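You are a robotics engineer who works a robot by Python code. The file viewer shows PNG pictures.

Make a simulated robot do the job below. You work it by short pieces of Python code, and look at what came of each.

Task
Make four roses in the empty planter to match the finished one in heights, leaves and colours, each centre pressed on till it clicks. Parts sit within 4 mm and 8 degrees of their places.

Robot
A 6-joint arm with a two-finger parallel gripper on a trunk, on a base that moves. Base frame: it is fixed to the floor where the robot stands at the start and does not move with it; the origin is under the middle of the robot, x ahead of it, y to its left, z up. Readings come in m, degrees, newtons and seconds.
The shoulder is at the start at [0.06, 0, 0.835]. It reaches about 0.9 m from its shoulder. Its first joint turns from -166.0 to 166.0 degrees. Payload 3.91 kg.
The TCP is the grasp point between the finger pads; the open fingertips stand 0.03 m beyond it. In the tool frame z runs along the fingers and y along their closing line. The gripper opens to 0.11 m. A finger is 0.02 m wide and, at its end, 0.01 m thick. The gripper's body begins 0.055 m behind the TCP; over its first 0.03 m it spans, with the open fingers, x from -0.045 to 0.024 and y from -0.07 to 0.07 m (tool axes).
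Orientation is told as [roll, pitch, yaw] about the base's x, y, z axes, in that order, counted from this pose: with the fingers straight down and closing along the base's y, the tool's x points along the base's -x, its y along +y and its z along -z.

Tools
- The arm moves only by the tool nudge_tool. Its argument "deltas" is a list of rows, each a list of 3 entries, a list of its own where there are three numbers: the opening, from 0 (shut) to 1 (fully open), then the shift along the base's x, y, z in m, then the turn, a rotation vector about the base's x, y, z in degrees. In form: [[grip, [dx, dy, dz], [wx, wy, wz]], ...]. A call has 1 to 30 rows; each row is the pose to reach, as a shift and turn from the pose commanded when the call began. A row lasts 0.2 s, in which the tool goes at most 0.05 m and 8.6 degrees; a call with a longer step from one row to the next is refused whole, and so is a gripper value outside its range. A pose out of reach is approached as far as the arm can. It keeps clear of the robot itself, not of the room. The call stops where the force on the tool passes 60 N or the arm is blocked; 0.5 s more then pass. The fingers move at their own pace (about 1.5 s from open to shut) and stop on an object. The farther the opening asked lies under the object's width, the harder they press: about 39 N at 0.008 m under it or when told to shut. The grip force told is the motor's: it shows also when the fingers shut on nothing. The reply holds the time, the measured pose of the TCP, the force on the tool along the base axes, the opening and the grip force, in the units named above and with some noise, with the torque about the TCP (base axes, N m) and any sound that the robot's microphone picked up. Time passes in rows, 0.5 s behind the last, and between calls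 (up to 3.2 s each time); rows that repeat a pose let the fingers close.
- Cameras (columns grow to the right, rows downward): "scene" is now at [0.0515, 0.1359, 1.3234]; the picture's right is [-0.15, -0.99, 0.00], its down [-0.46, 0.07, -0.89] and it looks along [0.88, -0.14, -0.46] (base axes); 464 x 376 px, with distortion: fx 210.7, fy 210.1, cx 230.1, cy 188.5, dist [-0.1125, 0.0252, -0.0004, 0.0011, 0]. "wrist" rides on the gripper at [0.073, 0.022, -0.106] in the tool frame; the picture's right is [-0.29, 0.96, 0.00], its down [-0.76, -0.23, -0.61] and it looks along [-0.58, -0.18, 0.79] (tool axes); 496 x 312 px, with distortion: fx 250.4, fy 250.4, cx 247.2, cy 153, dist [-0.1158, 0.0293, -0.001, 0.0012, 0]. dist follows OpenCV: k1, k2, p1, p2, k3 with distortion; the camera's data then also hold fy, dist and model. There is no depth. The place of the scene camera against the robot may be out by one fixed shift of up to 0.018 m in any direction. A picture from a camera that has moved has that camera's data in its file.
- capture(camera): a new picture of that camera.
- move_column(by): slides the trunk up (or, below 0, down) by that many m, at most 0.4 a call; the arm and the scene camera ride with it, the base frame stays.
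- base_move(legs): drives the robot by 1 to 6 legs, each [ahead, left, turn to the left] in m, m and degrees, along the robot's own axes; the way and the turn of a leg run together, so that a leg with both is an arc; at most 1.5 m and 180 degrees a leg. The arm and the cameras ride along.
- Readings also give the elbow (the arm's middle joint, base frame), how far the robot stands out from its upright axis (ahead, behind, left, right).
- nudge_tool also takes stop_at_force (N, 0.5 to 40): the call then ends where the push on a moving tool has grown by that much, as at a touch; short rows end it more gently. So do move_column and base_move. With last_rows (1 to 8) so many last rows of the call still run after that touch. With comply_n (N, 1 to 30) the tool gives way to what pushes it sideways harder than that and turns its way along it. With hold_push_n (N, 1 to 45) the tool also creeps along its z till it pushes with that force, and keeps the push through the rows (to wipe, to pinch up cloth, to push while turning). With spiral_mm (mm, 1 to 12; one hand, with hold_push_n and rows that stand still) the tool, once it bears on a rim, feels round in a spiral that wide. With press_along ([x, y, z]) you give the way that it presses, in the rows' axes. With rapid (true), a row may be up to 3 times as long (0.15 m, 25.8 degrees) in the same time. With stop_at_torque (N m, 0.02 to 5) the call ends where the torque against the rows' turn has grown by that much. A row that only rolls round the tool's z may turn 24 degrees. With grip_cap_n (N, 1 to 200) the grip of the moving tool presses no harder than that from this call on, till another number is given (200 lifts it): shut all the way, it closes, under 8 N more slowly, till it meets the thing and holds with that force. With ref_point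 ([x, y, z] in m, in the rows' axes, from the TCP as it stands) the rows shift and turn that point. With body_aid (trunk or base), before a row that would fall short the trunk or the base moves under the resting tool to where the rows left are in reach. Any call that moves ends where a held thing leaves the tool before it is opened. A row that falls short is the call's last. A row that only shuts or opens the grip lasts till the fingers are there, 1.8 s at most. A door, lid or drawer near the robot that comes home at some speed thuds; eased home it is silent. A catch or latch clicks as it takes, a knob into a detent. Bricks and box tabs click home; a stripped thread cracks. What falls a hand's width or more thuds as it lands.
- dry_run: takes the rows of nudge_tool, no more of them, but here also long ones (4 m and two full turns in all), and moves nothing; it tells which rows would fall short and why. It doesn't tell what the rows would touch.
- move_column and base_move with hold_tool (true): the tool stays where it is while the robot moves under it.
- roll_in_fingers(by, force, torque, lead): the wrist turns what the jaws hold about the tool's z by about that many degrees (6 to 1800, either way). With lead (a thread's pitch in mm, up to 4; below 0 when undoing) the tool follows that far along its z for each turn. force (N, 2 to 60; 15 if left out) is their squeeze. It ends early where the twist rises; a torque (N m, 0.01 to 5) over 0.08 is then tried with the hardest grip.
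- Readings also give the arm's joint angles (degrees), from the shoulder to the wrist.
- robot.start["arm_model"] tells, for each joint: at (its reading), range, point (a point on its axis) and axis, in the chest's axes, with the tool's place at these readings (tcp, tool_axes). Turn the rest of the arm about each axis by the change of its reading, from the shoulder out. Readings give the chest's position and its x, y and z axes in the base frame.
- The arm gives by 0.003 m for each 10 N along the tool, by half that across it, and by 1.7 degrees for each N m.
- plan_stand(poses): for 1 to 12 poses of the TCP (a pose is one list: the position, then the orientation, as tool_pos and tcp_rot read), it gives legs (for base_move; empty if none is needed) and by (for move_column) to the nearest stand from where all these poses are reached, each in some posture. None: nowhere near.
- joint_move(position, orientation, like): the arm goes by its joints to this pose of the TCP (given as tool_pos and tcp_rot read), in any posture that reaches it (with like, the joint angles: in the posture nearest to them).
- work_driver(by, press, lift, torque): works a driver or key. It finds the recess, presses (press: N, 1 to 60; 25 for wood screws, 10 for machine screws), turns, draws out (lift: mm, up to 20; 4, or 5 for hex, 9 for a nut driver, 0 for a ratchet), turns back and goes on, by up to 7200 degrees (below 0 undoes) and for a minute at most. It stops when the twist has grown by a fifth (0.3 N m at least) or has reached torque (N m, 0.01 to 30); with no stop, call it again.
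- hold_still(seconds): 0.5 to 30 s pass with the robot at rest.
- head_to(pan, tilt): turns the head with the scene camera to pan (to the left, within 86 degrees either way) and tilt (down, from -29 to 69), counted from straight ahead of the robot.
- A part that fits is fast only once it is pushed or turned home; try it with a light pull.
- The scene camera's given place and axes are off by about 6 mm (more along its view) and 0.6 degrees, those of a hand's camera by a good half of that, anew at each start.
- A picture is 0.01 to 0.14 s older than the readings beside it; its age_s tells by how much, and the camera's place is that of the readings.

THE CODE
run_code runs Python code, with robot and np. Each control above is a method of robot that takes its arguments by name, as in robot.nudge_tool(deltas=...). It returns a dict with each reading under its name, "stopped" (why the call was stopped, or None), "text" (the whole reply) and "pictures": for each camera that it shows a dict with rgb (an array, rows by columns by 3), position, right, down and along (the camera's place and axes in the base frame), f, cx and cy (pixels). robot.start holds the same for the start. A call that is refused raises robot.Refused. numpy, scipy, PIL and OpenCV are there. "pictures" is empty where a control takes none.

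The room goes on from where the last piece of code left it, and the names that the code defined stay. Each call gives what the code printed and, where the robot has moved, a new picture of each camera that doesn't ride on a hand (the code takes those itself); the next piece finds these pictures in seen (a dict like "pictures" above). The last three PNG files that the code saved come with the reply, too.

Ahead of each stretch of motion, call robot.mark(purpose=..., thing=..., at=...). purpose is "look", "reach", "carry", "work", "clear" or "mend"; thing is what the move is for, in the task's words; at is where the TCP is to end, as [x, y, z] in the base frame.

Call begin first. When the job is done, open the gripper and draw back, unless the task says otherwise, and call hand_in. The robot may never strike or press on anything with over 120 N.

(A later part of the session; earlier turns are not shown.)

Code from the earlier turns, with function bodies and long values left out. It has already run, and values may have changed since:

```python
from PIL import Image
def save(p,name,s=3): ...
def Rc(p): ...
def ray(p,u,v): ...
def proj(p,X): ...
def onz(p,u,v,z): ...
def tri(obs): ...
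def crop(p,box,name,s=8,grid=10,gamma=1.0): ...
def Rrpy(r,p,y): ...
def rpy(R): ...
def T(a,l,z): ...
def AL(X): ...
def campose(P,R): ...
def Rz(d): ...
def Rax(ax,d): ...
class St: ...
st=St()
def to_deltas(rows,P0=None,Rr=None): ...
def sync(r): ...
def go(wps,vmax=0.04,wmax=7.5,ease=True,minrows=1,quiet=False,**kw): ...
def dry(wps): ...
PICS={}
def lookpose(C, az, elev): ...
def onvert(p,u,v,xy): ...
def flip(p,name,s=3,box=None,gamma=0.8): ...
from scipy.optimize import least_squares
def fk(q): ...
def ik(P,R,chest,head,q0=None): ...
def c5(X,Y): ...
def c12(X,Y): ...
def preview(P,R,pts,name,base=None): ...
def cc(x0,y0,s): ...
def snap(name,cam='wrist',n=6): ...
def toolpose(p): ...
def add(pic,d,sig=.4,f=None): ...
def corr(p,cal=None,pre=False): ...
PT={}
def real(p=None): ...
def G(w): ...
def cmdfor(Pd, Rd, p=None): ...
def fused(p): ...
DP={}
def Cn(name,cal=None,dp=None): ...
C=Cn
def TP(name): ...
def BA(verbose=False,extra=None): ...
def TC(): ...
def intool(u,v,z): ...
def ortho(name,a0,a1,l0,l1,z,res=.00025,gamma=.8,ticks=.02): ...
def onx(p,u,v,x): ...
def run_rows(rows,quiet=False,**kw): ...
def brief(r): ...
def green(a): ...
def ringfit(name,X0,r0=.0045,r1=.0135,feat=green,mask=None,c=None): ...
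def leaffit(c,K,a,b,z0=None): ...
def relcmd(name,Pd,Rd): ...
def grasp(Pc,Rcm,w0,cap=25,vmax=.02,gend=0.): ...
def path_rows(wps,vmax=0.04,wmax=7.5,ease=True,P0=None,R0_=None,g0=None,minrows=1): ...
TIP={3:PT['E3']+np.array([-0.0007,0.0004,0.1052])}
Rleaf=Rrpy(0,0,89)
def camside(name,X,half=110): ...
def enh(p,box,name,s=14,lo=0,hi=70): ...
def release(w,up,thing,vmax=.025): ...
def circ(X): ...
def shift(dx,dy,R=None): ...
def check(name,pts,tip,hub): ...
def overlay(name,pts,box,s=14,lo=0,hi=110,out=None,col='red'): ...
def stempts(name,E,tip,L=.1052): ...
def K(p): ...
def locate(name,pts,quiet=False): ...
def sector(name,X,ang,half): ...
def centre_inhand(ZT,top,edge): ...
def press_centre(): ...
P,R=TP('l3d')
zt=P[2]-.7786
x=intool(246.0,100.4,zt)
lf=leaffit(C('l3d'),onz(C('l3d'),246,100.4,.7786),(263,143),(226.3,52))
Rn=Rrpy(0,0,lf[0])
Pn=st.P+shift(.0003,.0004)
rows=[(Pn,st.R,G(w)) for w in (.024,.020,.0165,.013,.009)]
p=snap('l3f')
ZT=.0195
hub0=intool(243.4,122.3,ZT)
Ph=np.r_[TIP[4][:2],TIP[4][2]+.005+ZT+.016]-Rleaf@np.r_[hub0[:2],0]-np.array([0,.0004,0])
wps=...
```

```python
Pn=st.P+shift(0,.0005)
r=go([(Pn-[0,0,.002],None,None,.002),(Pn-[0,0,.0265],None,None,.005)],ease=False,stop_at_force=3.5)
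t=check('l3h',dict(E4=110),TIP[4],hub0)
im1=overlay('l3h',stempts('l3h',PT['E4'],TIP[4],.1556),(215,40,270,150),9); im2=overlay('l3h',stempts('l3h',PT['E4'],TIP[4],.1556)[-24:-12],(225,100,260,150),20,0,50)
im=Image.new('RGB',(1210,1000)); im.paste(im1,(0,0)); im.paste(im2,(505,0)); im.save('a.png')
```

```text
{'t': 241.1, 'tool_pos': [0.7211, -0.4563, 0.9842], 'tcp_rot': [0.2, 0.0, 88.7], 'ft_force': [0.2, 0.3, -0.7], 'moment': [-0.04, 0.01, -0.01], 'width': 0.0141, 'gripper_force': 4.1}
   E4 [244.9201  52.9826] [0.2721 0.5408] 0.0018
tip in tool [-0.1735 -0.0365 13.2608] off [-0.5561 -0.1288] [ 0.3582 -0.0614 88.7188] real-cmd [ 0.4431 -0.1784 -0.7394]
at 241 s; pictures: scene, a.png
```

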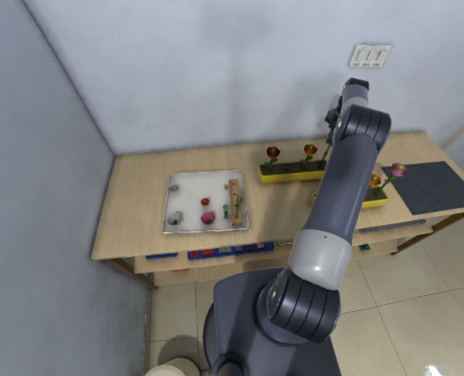

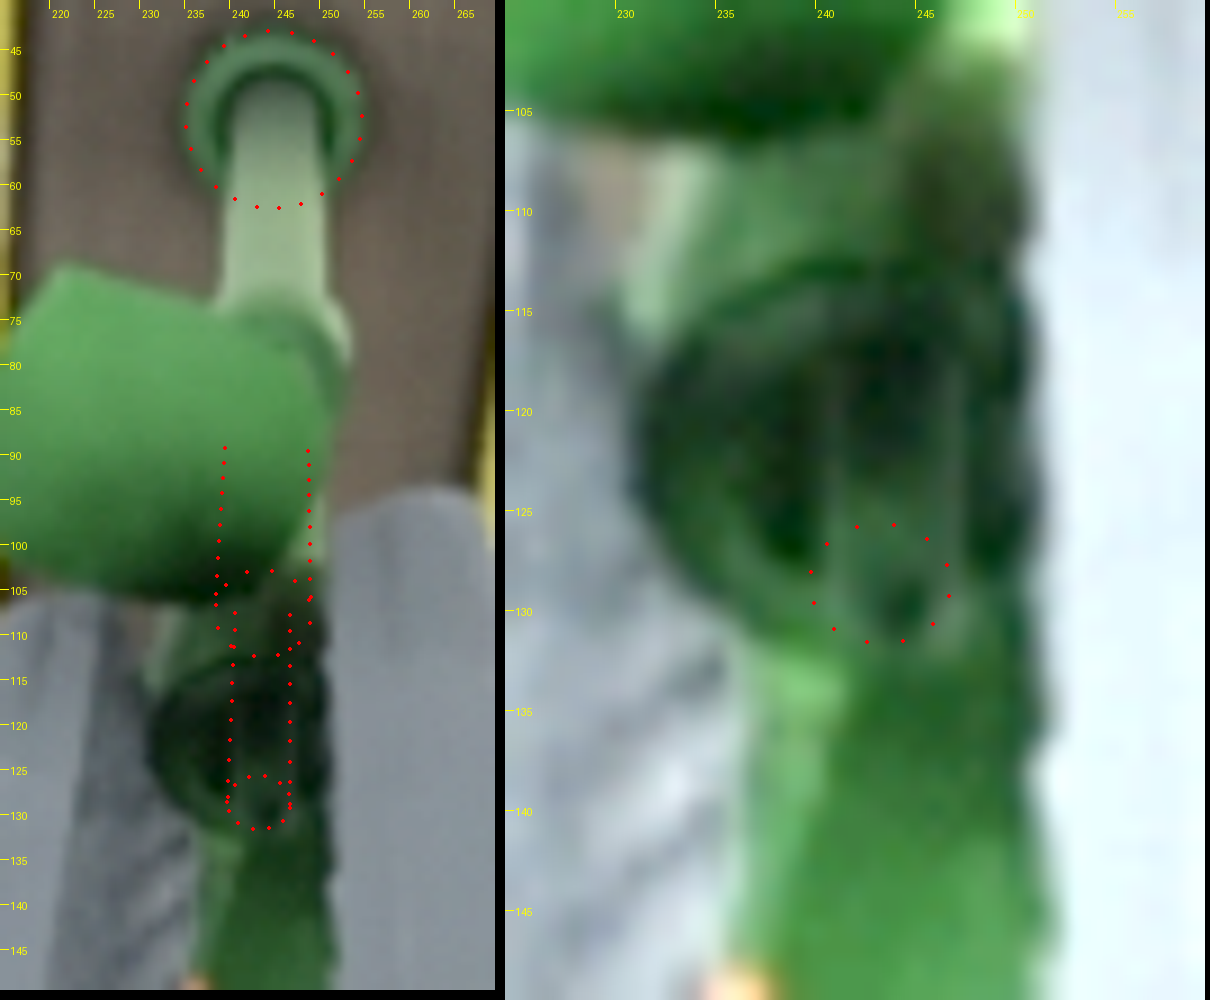

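```python
Pn=st.P+shift(-.0004,.0001); z0=Pn[2]
r=go([(Pn-[0,0,.0015],None,None,.0015),(Pn-[0,0,.008],None,None,.0025),(np.r_[Pn[:2],.931],None,None,.005)],ease=False,stop_at_force=3.5)
p=snap('l3i'); crop(p,(205,55,285,190),'a.png',7,5,.55)
```

```text
{'t': 244.4, 'tool_pos': [0.7217, -0.4559, 0.9354], 'tcp_rot': [0.2, 0.0, 88.7], 'ft_force': [0.1, 0.1, 0.2], 'moment': [0.02, 0.0, -0.01], 'width': 0.0141, 'gripper_force': 4.2}
   ["stopped in row 13: the force on the tool changed by as much as was asked; the commanded pose now lies on the row's line, as far along as the tool got"]
at 244 s; pictures: scene, a.png
```

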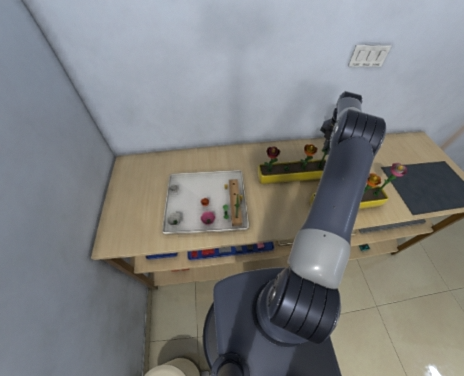

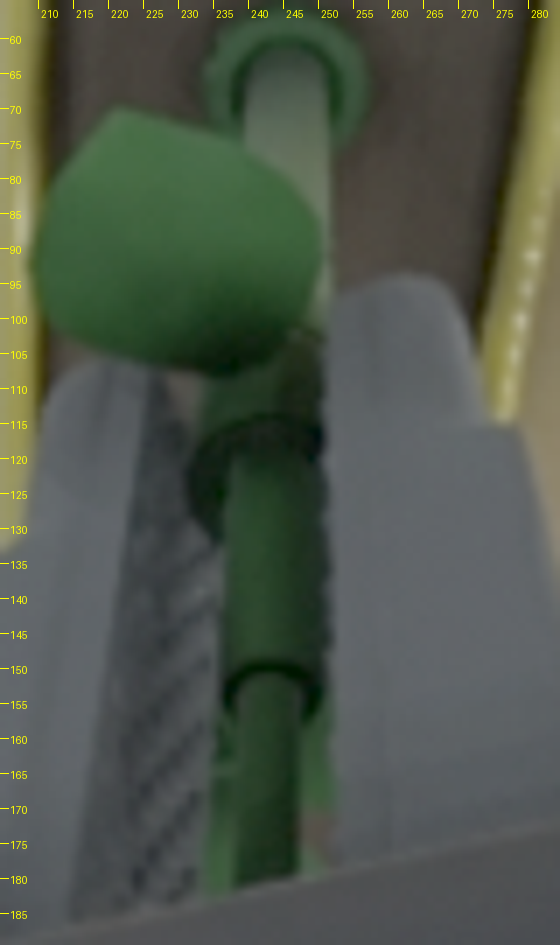

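```python
r=release(.036,.082,'leaf pair')
p=snap('r4b'); 
uv,d,fn=ringfit('r4b',PT['E4'],r0=.0075,mask=sector('r4b',PT['E4'],-70,40)); print(uv,d,fn)
overlay('r4b',stempts('r4b',PT['E4'],TIP[4],.1556),(215,25,275,120),10,out='a.png')
H=onz(C('i2a'),165.3,115.3,.7726)
for uv in [(136,144),(124.5,116),(146,99)]:
    d=onz(C('i2a'),*uv,.795)-H; print(np.degrees(np.arctan2(d[1],d[0])).round(0),np.hypot(*d[:2]).round(4))
```

```text
{'t': 246.7, 'tool_pos': [0.7217, -0.4568, 1.0165], 'tcp_rot': [0.0, 0.2, 88.6], 'ft_force': [-0.1, 0.2, -0.3], 'moment': [-0.01, 0.01, 0.0], 'width': 0.0361, 'gripper_force': 0.0}
[245.8849  46.523 ] [-0.9161 -0.222 ] 0.0007610729760676063
-89.0 0.0264
-149.0 0.0271
155.0 0.0264
at 247 s; pictures: scene, a.png
```

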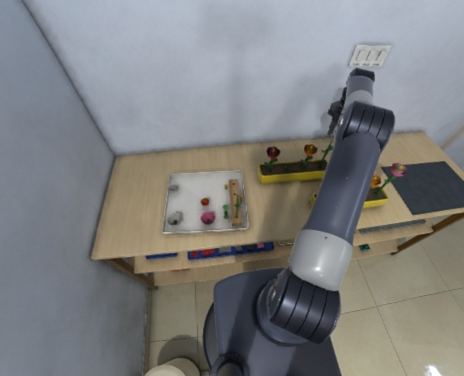

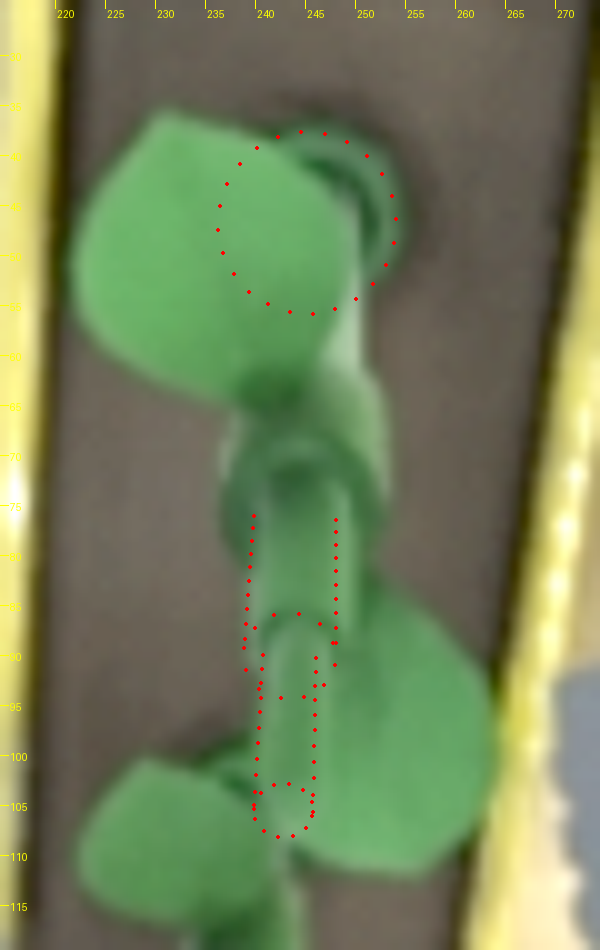

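```python
Ro_=Rrpy(0,0,-28)
robot.mark(purpose='reach',thing='pink outer petals',at=list(np.r_[H[:2],.813]))
r=go([(T(.79,.12,1.025),Rrpy(0,0,38),G(.07)),(T(.705,.36,1.005),Rrpy(0,0,-14),None),(np.r_[H[:2],.94]+T(.008,.004,0),Ro_,None),(np.r_[H[:2],.85]-[0,.001,.001],None,None,.025)])
p=snap('o3a'); crop(p,(0,0,496,312),'c.png',3,20,.8); crop(p,(190,45,300,150),'a.png',8,5,.7); print(TP('o3a')[0]-st.P,proj(C('o3a'),H))
```

```text
{'t': 252.2, 'tool_pos': [0.7567, 0.1043, 0.8486], 'tcp_rot': [-0.2, -0.2, -28.1], 'ft_force': [0.4, -0.2, -0.4], 'moment': [-0.03, 0.0, 0.0], 'width': 0.0703, 'gripper_force': 0.0}
[ 0.0005 -0.0004 -0.0005] [245.6119  83.9632]
at 252 s; pictures: scene, c.png, a.png
```

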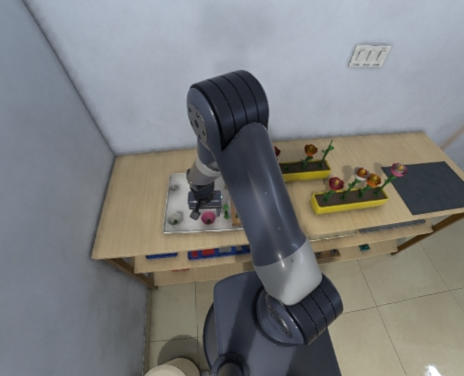

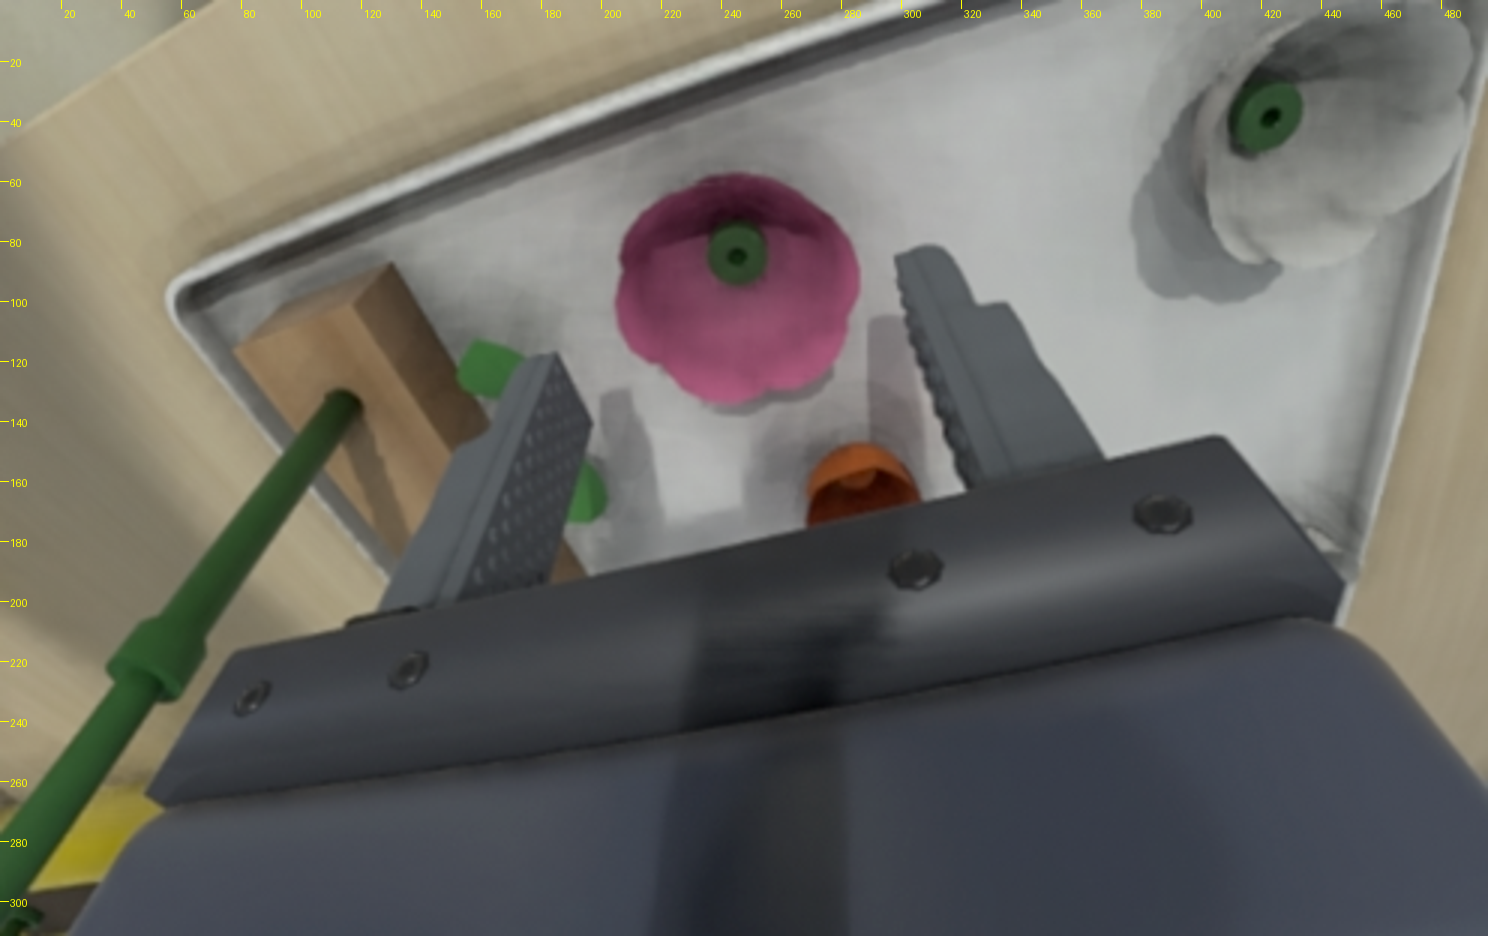

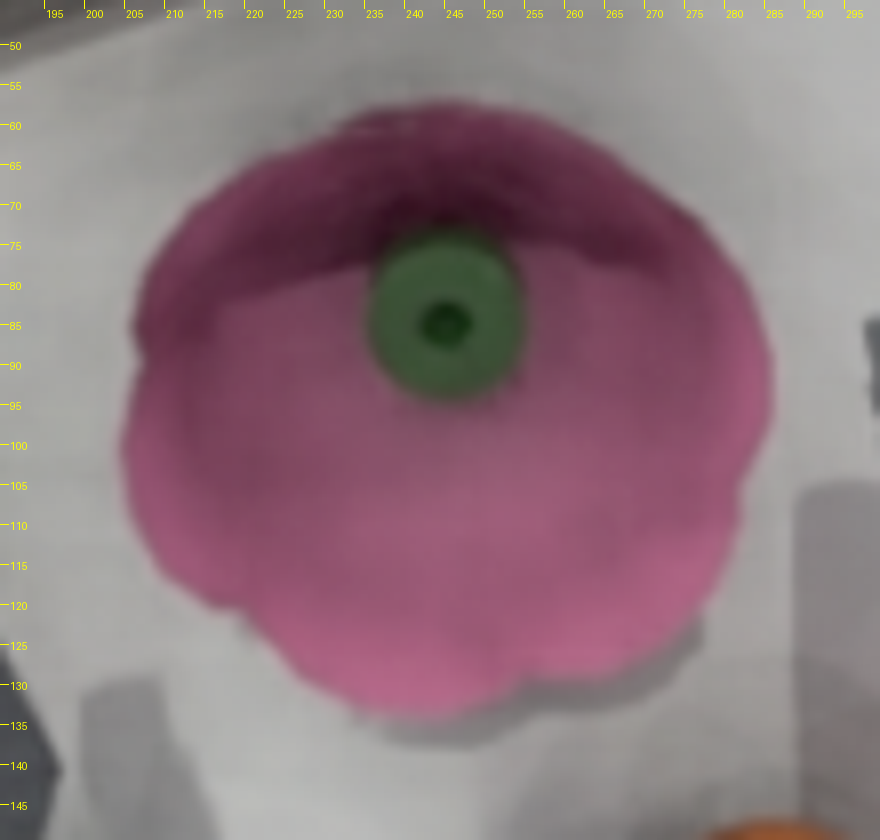

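```python
add('o3a',dict(h_pk=(245.1,84.9),h_wh=(423.2,38.7)),.3); add('i2a',dict(h_pk=(165.3,115.3)),.4); BA(); H=PT['h_pk']; print(AL(H),AL(PT['h_wh']))
P,R=TP('o3a'); print(P-st.P)
Pn=np.r_[H[:2],.8130]-np.array([.0003,-.0003,-.0003])
rows=path_rows([(Pn,None,None)],vmax=.014)
rows+=[(Pn,st.R,G(w)) for w in (.065,.060,.056,.052,.046)]
r=run_rows(rows,grip_cap_n=7.5)
p=snap('o3b'); crop(p,(180,65,310,175),'a.png',7,5,.6); print(TP('o3b')[0],TP('o3b')[0]-st.P)
```

```text
rms 0.516 w [ 0.1831 -0.3829 -0.0217] [ 4.3175  2.2803 -2.0658] sd [0.0926 0.0683 0.0681] [0.2483 0.4303 0.6261] fing [-0.2155  0.7737 -0.139 ]
[0.6487 0.4036 0.7713] [0.6589 0.5377 0.7725]
[ 0.0004 -0.0001 -0.0005]
{'t': 255.3, 'tool_pos': [0.757, 0.1039, 0.8132], 'tcp_rot': [0.0, 0.1, -28.0], 'ft_force': [0.0, 0.8, 1.8], 'moment': [0.0, -0.01, 0.01], 'width': 0.0541, 'gripper_force': 9.7}
   ['mean force: [-0.23, 0.1, 0.16]']
[0.7564 0.1047 0.813 ] [-0.0001 -0.0004 -0.0003]
at 255 s; pictures: scene, a.png
```

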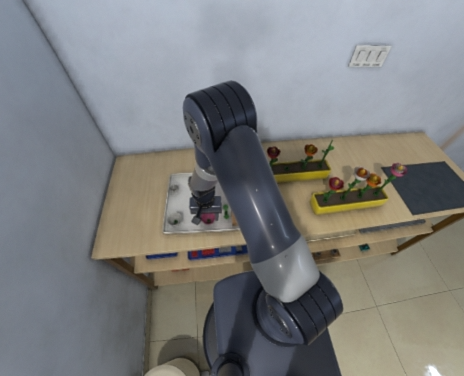

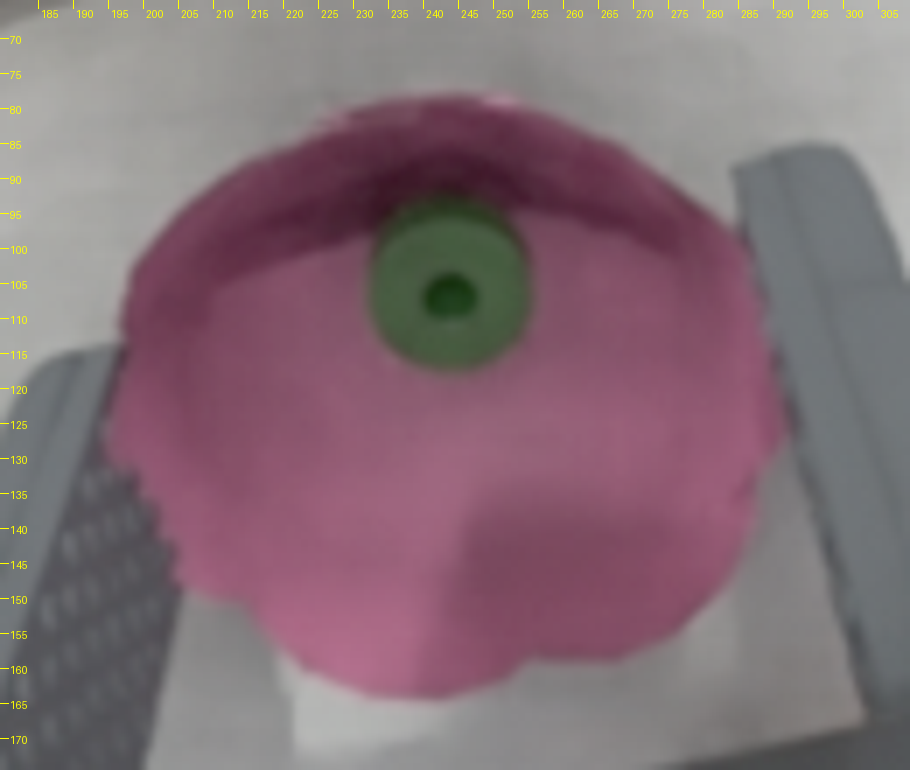

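```python
ZH=.0406; hub0=intool(243.8,106.9,ZH); print(hub0)
Ro=Rrpy(0,0,-23.5)
Ph=np.r_[TIP[4][:2],TIP[4][2]+.0035+ZH+.0103]-Ro@np.r_[hub0[:2],0]-np.array([.0003,0,-.0003])
robot.mark(purpose='carry',thing='pink outer petals onto fourth stem',at=list(np.r_[TIP[4][:2],.996]))
wps=[(st.P+[0,0,.06],None,None,.025),(T(.715,.395,.98),None,None),(T(.80,.22,1.035),Rrpy(0,0,-26),None),(Ph+T(-.004,.04,.012),Ro,None),(Ph+[0,0,.008],Ro,None,.025),(Ph,Ro,None,.012)]
print(dry(wps)); r=go(wps)
p=snap('o3c')
def locate(name,pts,quiet=False):
    ob=[]
    for n,hf in pts.items():
        m=sector(name,PT[n],*hf) if isinstance(hf,tuple) else (None if hf>=180 else camside(name,PT[n],hf))
        uv,d,fn=ringfit(name,PT[n],r0=.0075,mask=m)
        if not quiet: print('  ',n,uv,d,round(fn,4))
        if fn<.05: ob.append((n,uv))
    def f(x): return np.r_[np.concatenate([(proj(Cn(name,None,x),PT[n])-uv)/.15 for n,uv in ob]),x/[.0015,.0015,.0006]]
    s=least_squares(f,np.zeros(3),x_scale=.001); DP[name]=s.x; return ob
t=check('o3c',dict(E4=(20,75)),TIP[4],hub0)
overlay('o3c',stempts('o3c',PT['E4'],TIP[4],.1556),(215,25,280,120),11,out='a.png'); crop(p,(190,0,420,130),'b.png',5,10,.6)
```

```text
[-0.0001 -0.0002  0.0406]
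every row is in reach
{'t': 261.0, 'tool_pos': [0.7212, -0.4557, 1.0249], 'tcp_rot': [-0.2, -0.1, -23.7], 'ft_force': [0.6, -0.6, 0.2], 'moment': [0.03, 0.01, -0.01], 'width': 0.0541, 'gripper_force': 9.0}
   E4 [246.8856  44.7526] [-0.1949 -0.3334] 0.0023
tip in tool [-0.3015  0.0348 53.7322] off [-0.1636  0.2755] [ -0.1498   0.085  -23.6932] real-cmd [ 0.1699 -0.0898 -0.9675]
at 261 s; pictures: scene, a.png, b.png
```

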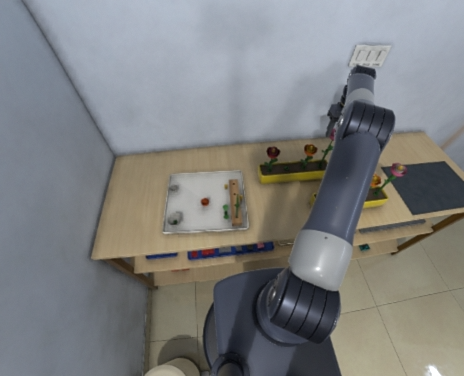

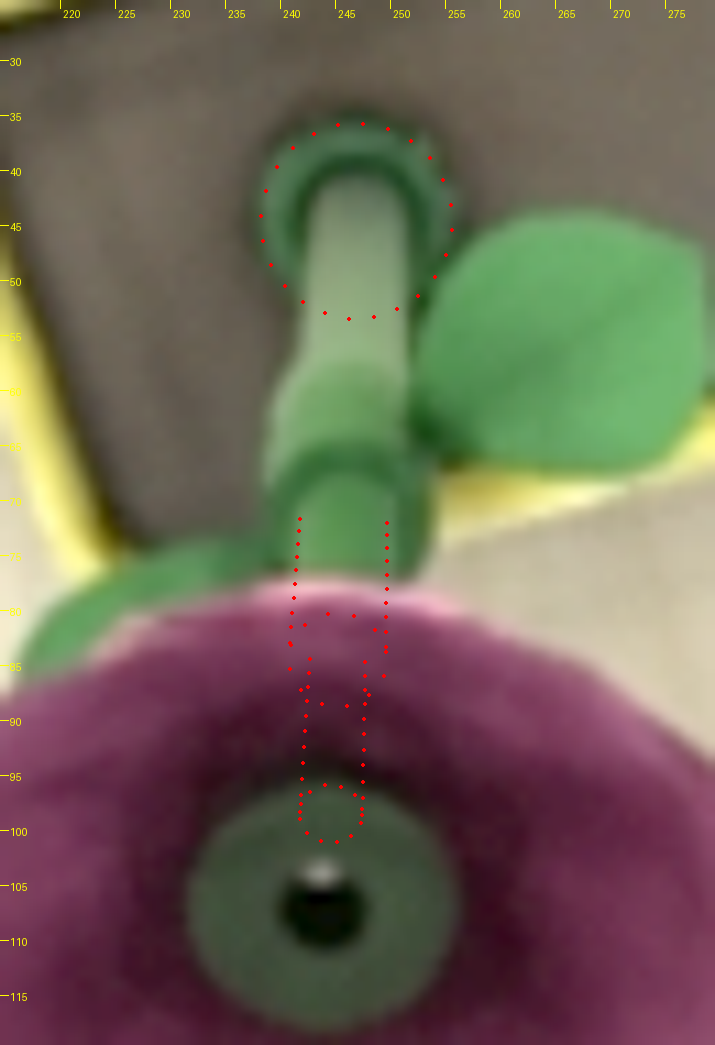

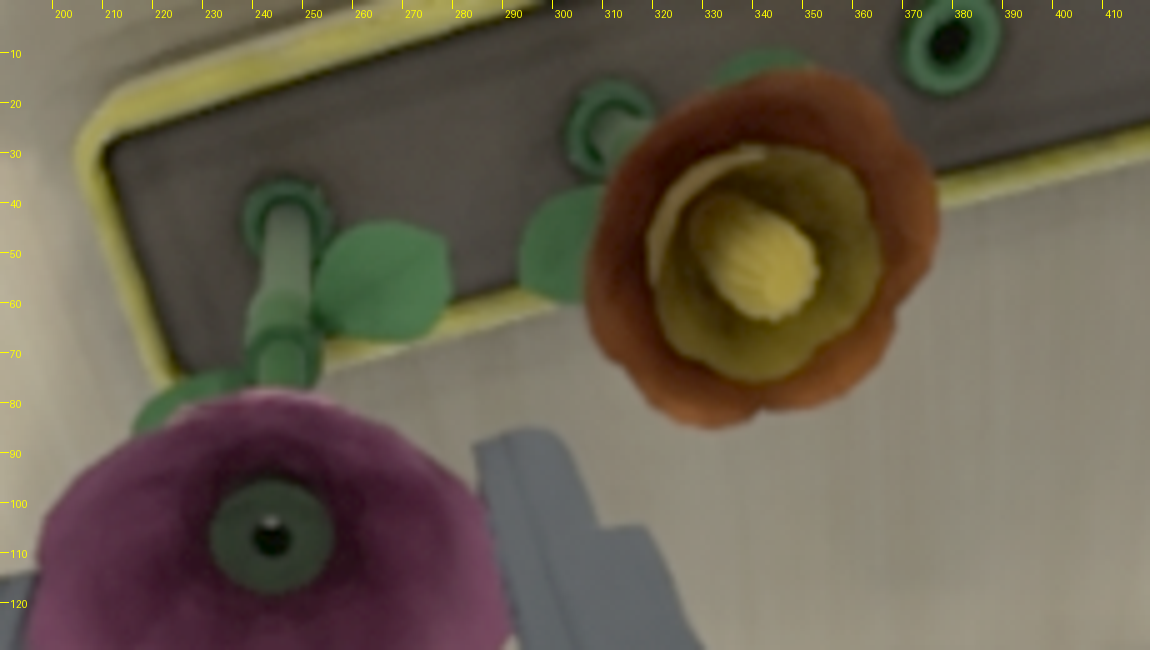

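```python
Pn=st.P+shift(0,.0001)
r=go([(Pn-[0,0,.001],None,None,.001),(Pn-[0,0,.008],None,None,.0014),(np.r_[Pn[:2],.992],None,None,.0045)],ease=False,stop_at_force=4)
print(st.P)
import inspect
```

```text
{'t': 264.0, 'tool_pos': [0.7208, -0.4562, 0.9964], 'tcp_rot': [-0.2, -0.1, -23.7], 'ft_force': [-0.2, 0.2, 0.9], 'moment': [-0.01, 0.01, -0.02], 'width': 0.0537, 'gripper_force': 8.9}
   ["stopped in row 12: the force on the tool changed by as much as was asked; the commanded pose now lies on the row's line, as far along as the tool got"]
[ 0.7205 -0.456   0.9964]
at 264 s; pictures: scene
```

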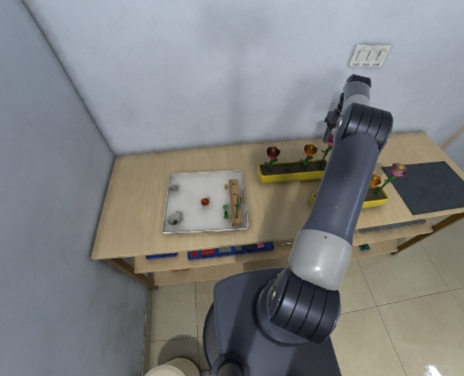

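```python
p=snap('p4_seat')
crop(p,(150,40,350,200),'a.png',scale=5)
print(st.last['tool_pos'],st.last['ft_force'],TIP)
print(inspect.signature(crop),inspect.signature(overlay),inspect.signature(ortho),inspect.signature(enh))
print({k:np.round(AL(v),4) for k,v in PT.items()})
```

```text
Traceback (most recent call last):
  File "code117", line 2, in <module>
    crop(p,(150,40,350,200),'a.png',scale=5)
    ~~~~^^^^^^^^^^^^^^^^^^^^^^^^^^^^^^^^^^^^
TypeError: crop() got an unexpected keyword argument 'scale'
at 264 s; pictures: none, as the robot has not moved
```

```python
print(st.last['tool_pos'],st.last['ft_force'],TIP)
print({k:np.round(AL(v),4).tolist() for k,v in PT.items()})
print(list(PICS))
```

```text
[0.7208, -0.4562, 0.9964] [-0.2, 0.2, 0.9] {3: array([ 0.7537, -0.3837,  0.9215]), 1: array([ 0.8201, -0.2379,  0.9217]), 4: array([ 0.7208, -0.4563,  0.9711])}
{'E1': [0.8452, 0.1156, 0.8158], 'E2': [0.8455, 0.0358, 0.8155], 'E3': [0.8448, -0.0441, 0.8155], 'E4': [0.8446, -0.124, 0.8155], 'M1': [0.6618, -0.0782, 0.8157], 'M2': [0.6621, -0.1583, 0.8156], 'M3': [0.6631, -0.2384, 0.8156], 'M4': [0.6641, -0.3184, 0.8156], 'b0': [0.641, 0.2902, 0.7915], 'b1': [0.6957, 0.2887, 0.7897], 'b2': [0.7506, 0.2857, 0.7904], 'b3': [0.8056, 0.2826, 0.7907], 't2': [0.7508, 0.2857, 0.9025], 't3': [0.8057, 0.2831, 0.9017], 'k_lfFR': [0.8485, 0.2987, 0.7785], 'k_lf2': [0.7373, 0.5065, 0.7771], 'k_lf3': [0.675, 0.3314, 0.7779], 'k_lfFL': [0.8772, 0.5317, 0.7763], 'h_or': [0.8093, 0.3902, 0.7724], 'h_io': [0.729, 0.4129, 0.7707], 'h_wh': [0.6589, 0.5377, 0.7725], 'cMt': [0.8055, 0.3154, 0.7907], 'cRt': [0.7397, 0.2594, 0.7917], 'hc': [0.8316, 0.301, 0.7908], 'h_red': [0.8158, 0.4812, 0.7726], 't1': [0.6963, 0.2887, 0.9527], 'h_pk': [0.6487, 0.4036, 0.7713]}
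['m1', 's1', 'm2', 'm3', 's2', 's3', 'mA', 'mB', 'mC', 's4', 'W0', 'g3a', 'g3b', 'g3c', 'g3d', 's5', 'p3a', 'p3b', 'r3a', 'l1a', 'l1b', 'l1c', 'l1d', 'l1e', 'l1f', 'l1g', 'l1h', 'l1i', 'r3b', 'o1a', 'o1b', 'o1c', 'o1d', 'o1e', 'o1f', 'r3c', 'i1a', 'i1b', 'i1c', 'i1d', 'r3d', 'c1a', 'c1b', 'c1c', 'c1d', 'c1e', 'c1f', 's6', 'g2a', 'g2b', 'p1a', 'r1a', 'l2a', 'l2b', 'l2c', 'l2d', 'l2e', 'l2f', 'r1b', 'o2a', 'o2b', 'o2c', 'o2d', 'r1c', 'i2a', 'i2b', 'i2c', 'i2d', 'i2e', 'r1d', 'c2a', 'c2b', 'c2c', 'c2d', 'c2e', 'g1a', 'g1b', 'p4a', 'r4a', 'l3a', 'l3b', 'l3c', 'l3d', 'l3e', 'l3f', 'l3g', 'l3h', 'l3i', 'r4b', 'o3a', 'o3b', 'o3c', 'p4_seat']
at 264 s; pictures: none, as the robot has not moved
```

```python
crop(PICS['p4_seat'],(150,40,350,200),'a.png',5)
```

```text
at 264 s; pictures: a.png
```

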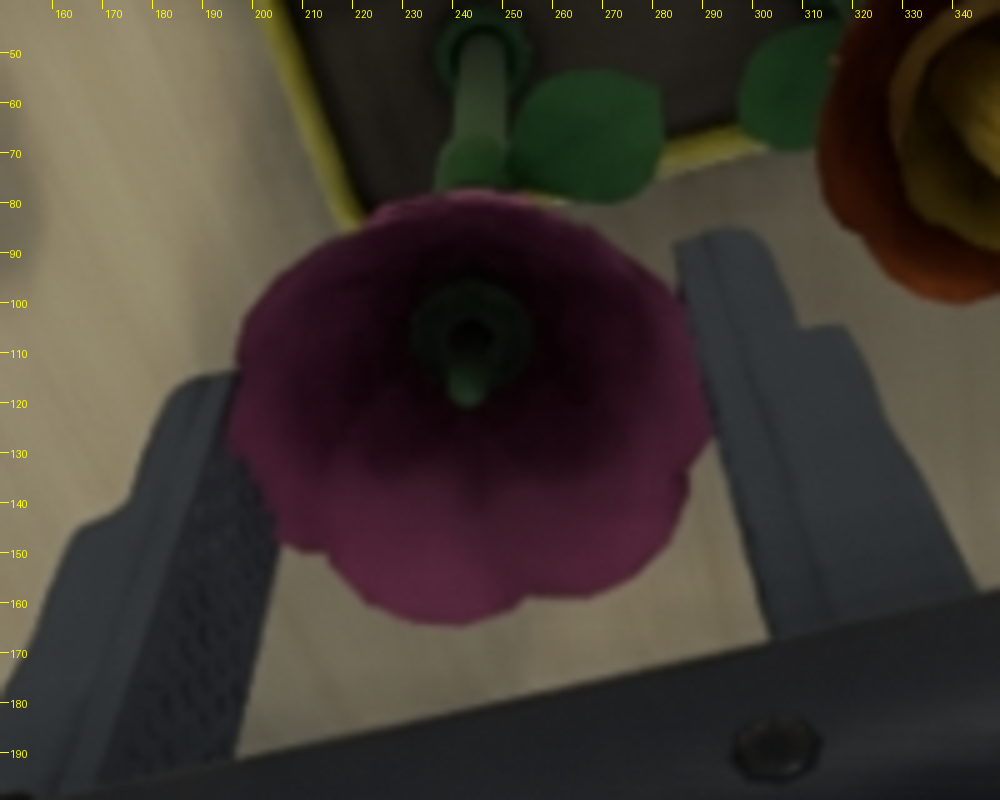

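```python
release(.072,.04,'pink outer petals of rose 4')
snap('r4c'); locate('r4c',{'E4':(20,75),'E2':180})
overlay('r4c',stempts('r4c',PT['E4'],TIP[4],L=.1556),(205,35,290,125),11,0,110,'a.png')
crop(PICS['r4c'],(0,0,496,312),'b.png',2,0)
snap('s7','scene'); crop(PICS['s7'],(155,160,260,240),'c.png',10)
```

```text
{'t': 265.7, 'tool_pos': [0.7214, -0.4564, 1.0377], 'tcp_rot': [-0.1, 0.0, -23.7], 'ft_force': [0.1, 0.2, 0.2], 'moment': [-0.01, 0.0, -0.01], 'width': 0.0723, 'gripper_force': 0.1}
   E4 [246.9855  42.19  ] [0.931  0.6351] 0.0021
   E2 [375.294    6.8445] [1.4073 0.6331] 0.4188
at 266 s; pictures: scene, a.png, b.png, c.png
```

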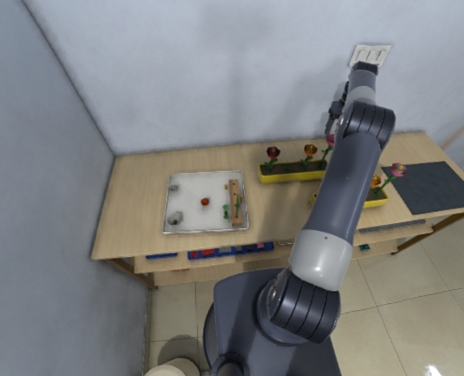

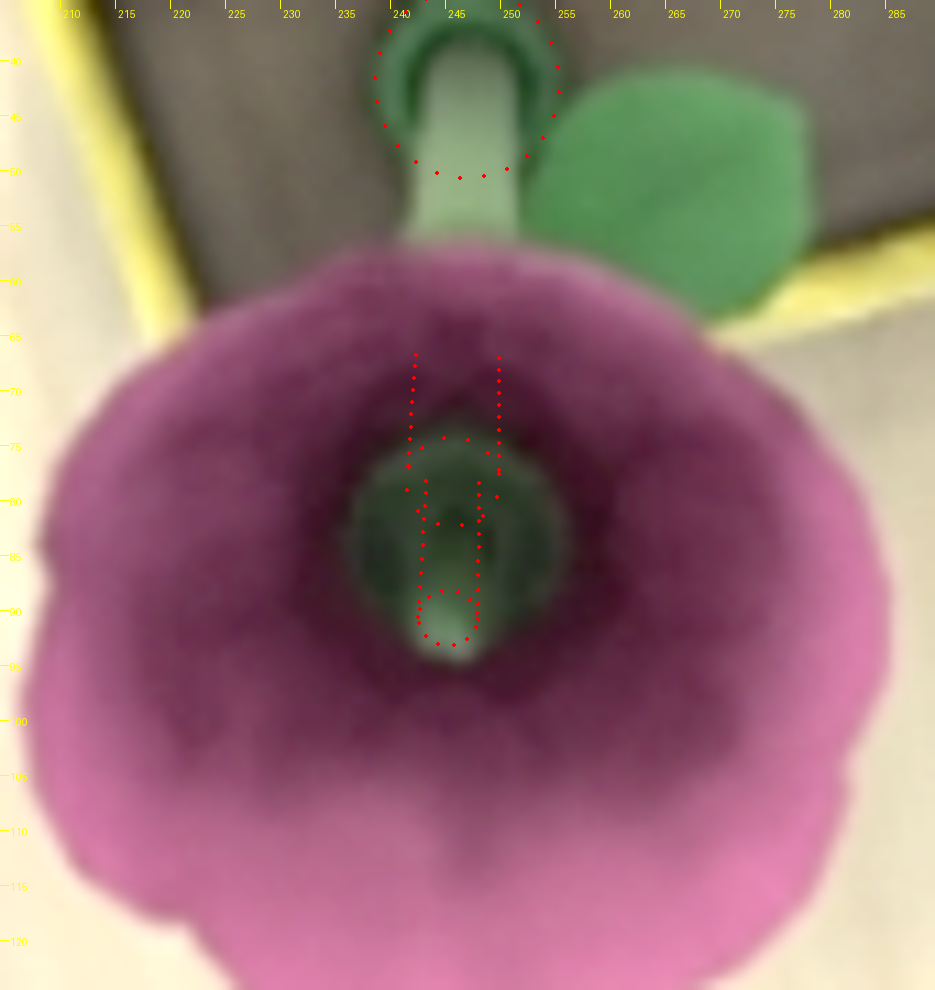

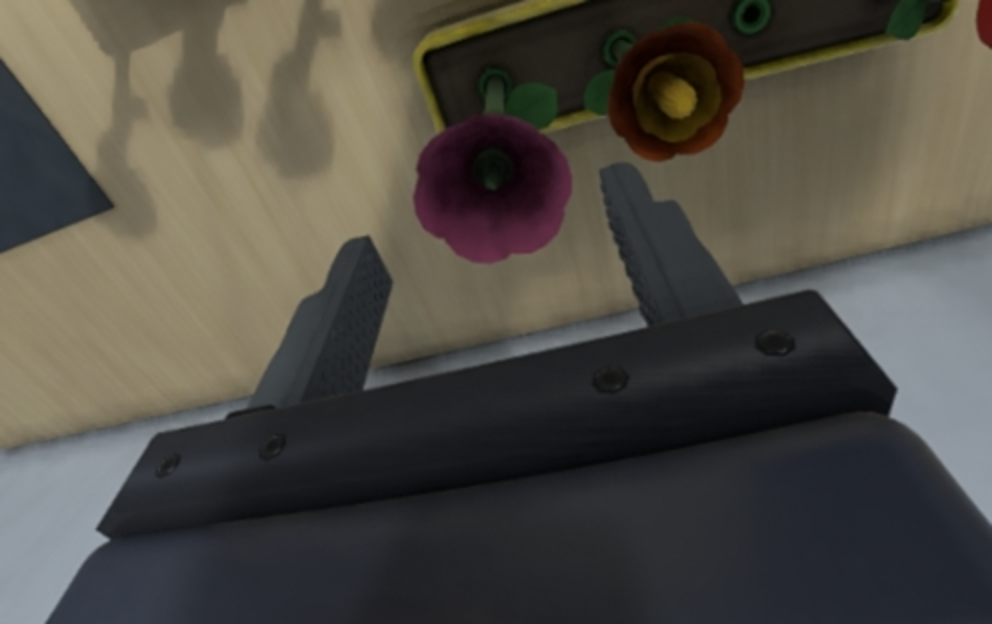

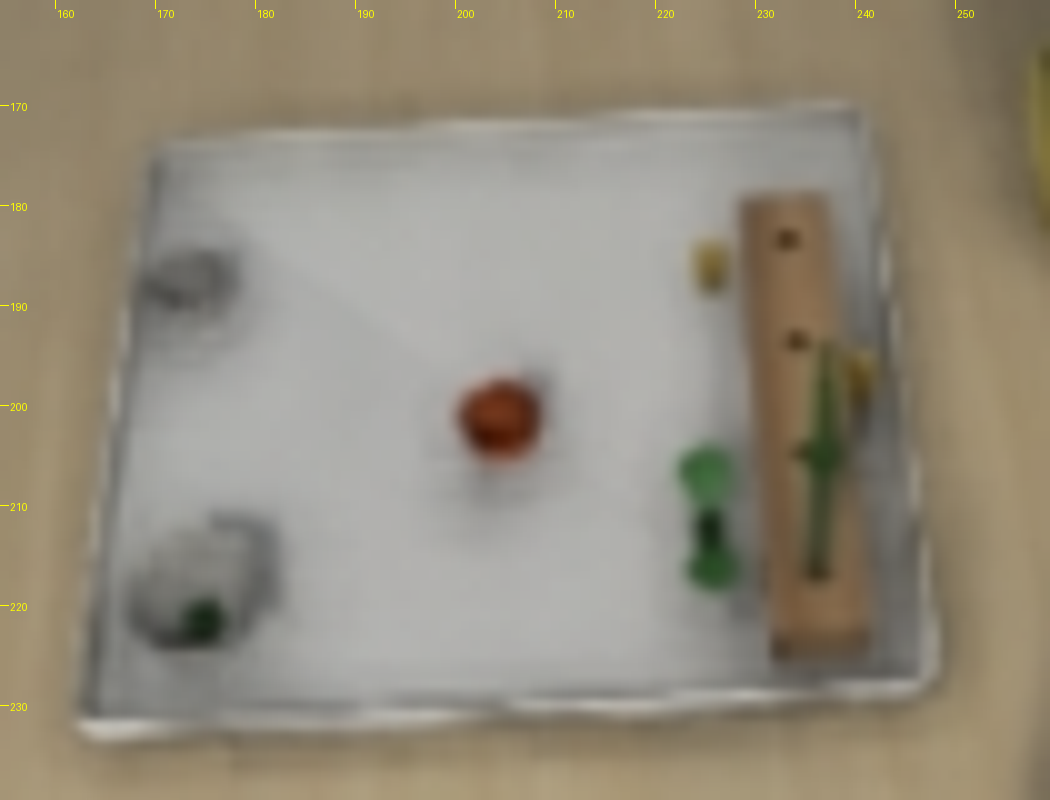

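```python
ims=[overlay(n,stempts(n,PT[f'E{k}'],TIP[k],L=.1556 if k==4 else .1056),(225,55,270,110),8,0,90) for n,k in (('r3c',3),('r1c',1),('r4c',4))]
W=Image.new('RGB',(sum(i.width for i in ims),ims[0].height)); x=0
for i in ims: W.paste(i,(x,0)); x+=i.width
W.save('a.png')
X=T(.825,.553,.775)
vis=[]
for n,p in PICS.items():
    if p['f']>230:
        c=C(n); u,v=proj(c,X); d=(X-c['position'])@np.array(c['along'])
        if d>0 and 15<u<480 and 10<v<150: vis.append((n,round(u),round(v),round(d,3)))
print(vis)
```

```text
[('c1a', 245, 149, np.float64(0.221)), ('l2a', 318, 109, np.float64(0.187)), ('l2b', 330, 139, np.float64(0.156)), ('l2c', 332, 139, np.float64(0.155)), ('o2a', 319, 129, np.float64(0.211)), ('g1a', 475, 43, np.float64(0.291))]
at 266 s; pictures: a.png
```

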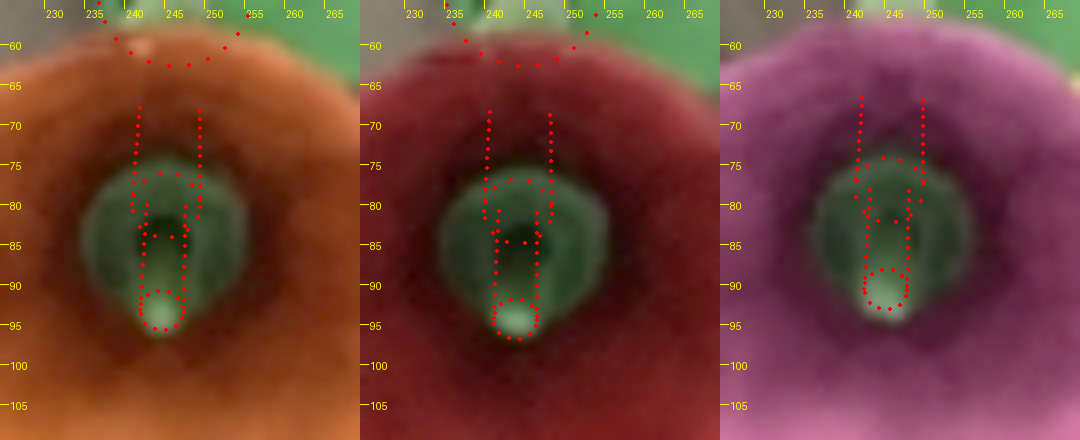

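```python
uv=proj(C('r4c'),TIP[4]); TIP[4]=onz(C('r4c'),uv[0],uv[1]+.5,TIP[4][2]); print(TIP[4])
ims=[]
for n in ('l2a','l2b','o2a','c1a'):
    u,v=proj(C(n),X); ims.append(crop(PICS[n],(u-50,v-45,u+50,v+45),None,6))
W=Image.new('RGB',(1200,1080))
for i,m in enumerate(ims): W.paste(m,((i%2)*600,(i//2)*540))
W.save('a.png')
for n in ('i1a','i1b','i2a','i2b'): print(n,AL(PICS[n]['cmd'][0]),rpy(PICS[n]['cmd'][1]))
```

```text
[ 0.7211 -0.4566  0.9711]
i1a [0.8779 0.4083 0.8502] [  0.   0. -21.]
i1b [0.8776 0.4082 0.8115] [  0.   0. -21.]
i2a [0.6297 0.4748 0.85  ] [  0.   0. -15.]
i2b [0.6284 0.4725 0.81  ] [  0.   0. -15.]
at 266 s; pictures: a.png
```

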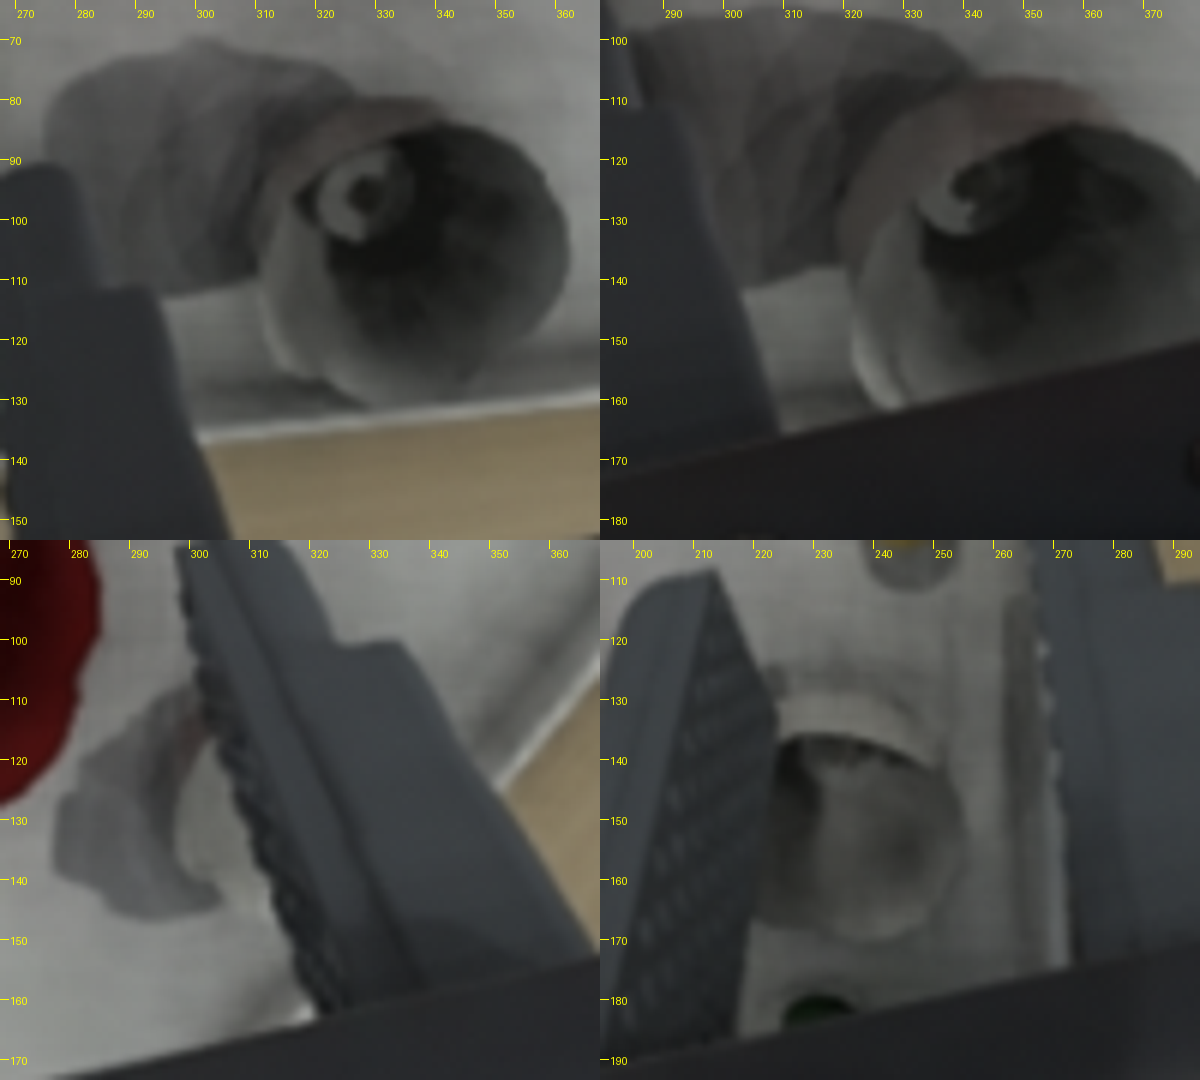

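```python
Hw=onz(C('l2a'),328.4,95.6,.771); print(AL(Hw),AL(onz(C('l2b'),341.3,123.5,.771)))
for z in (.786,.789,.792):
    for n,uv in (('l2a',(320.5,125.5)),('l2b',(330,160))):
        d=onz(C(n),*uv,z)-Hw; print(z,n,np.degrees(np.arctan2(d[1],d[0])).round(1),np.linalg.norm(d[:2]).round(4))
print('rim',AL(onz(C('l2a'),340,133,.774)))
ortho('l2a',.795,.865,.52,.60,.790,res=.0001,gamma=.6,ticks=.01).save('a.png')
ims=[crop(PICS[n],(200,50,295,140),None,6,gamma=.6) for n in ('i1a','i2a')]
W=Image.new('RGB',(1140,540))
for i,m in enumerate(ims): W.paste(m,(i*570,0))
W.save('b.png')
```

```text
[0.8161 0.5448 0.771 ] [0.8168 0.5451 0.771 ]
0.786 l2a 34.5 0.0183
0.786 l2b 30.0 0.0194
0.789 l2a 29.1 0.017
0.789 l2b 23.0 0.0179
0.792 l2a 23.0 0.016
0.792 l2b 14.8 0.0167
rim [0.8072 0.5783 0.774 ]
at 266 s; pictures: a.png, b.png
```

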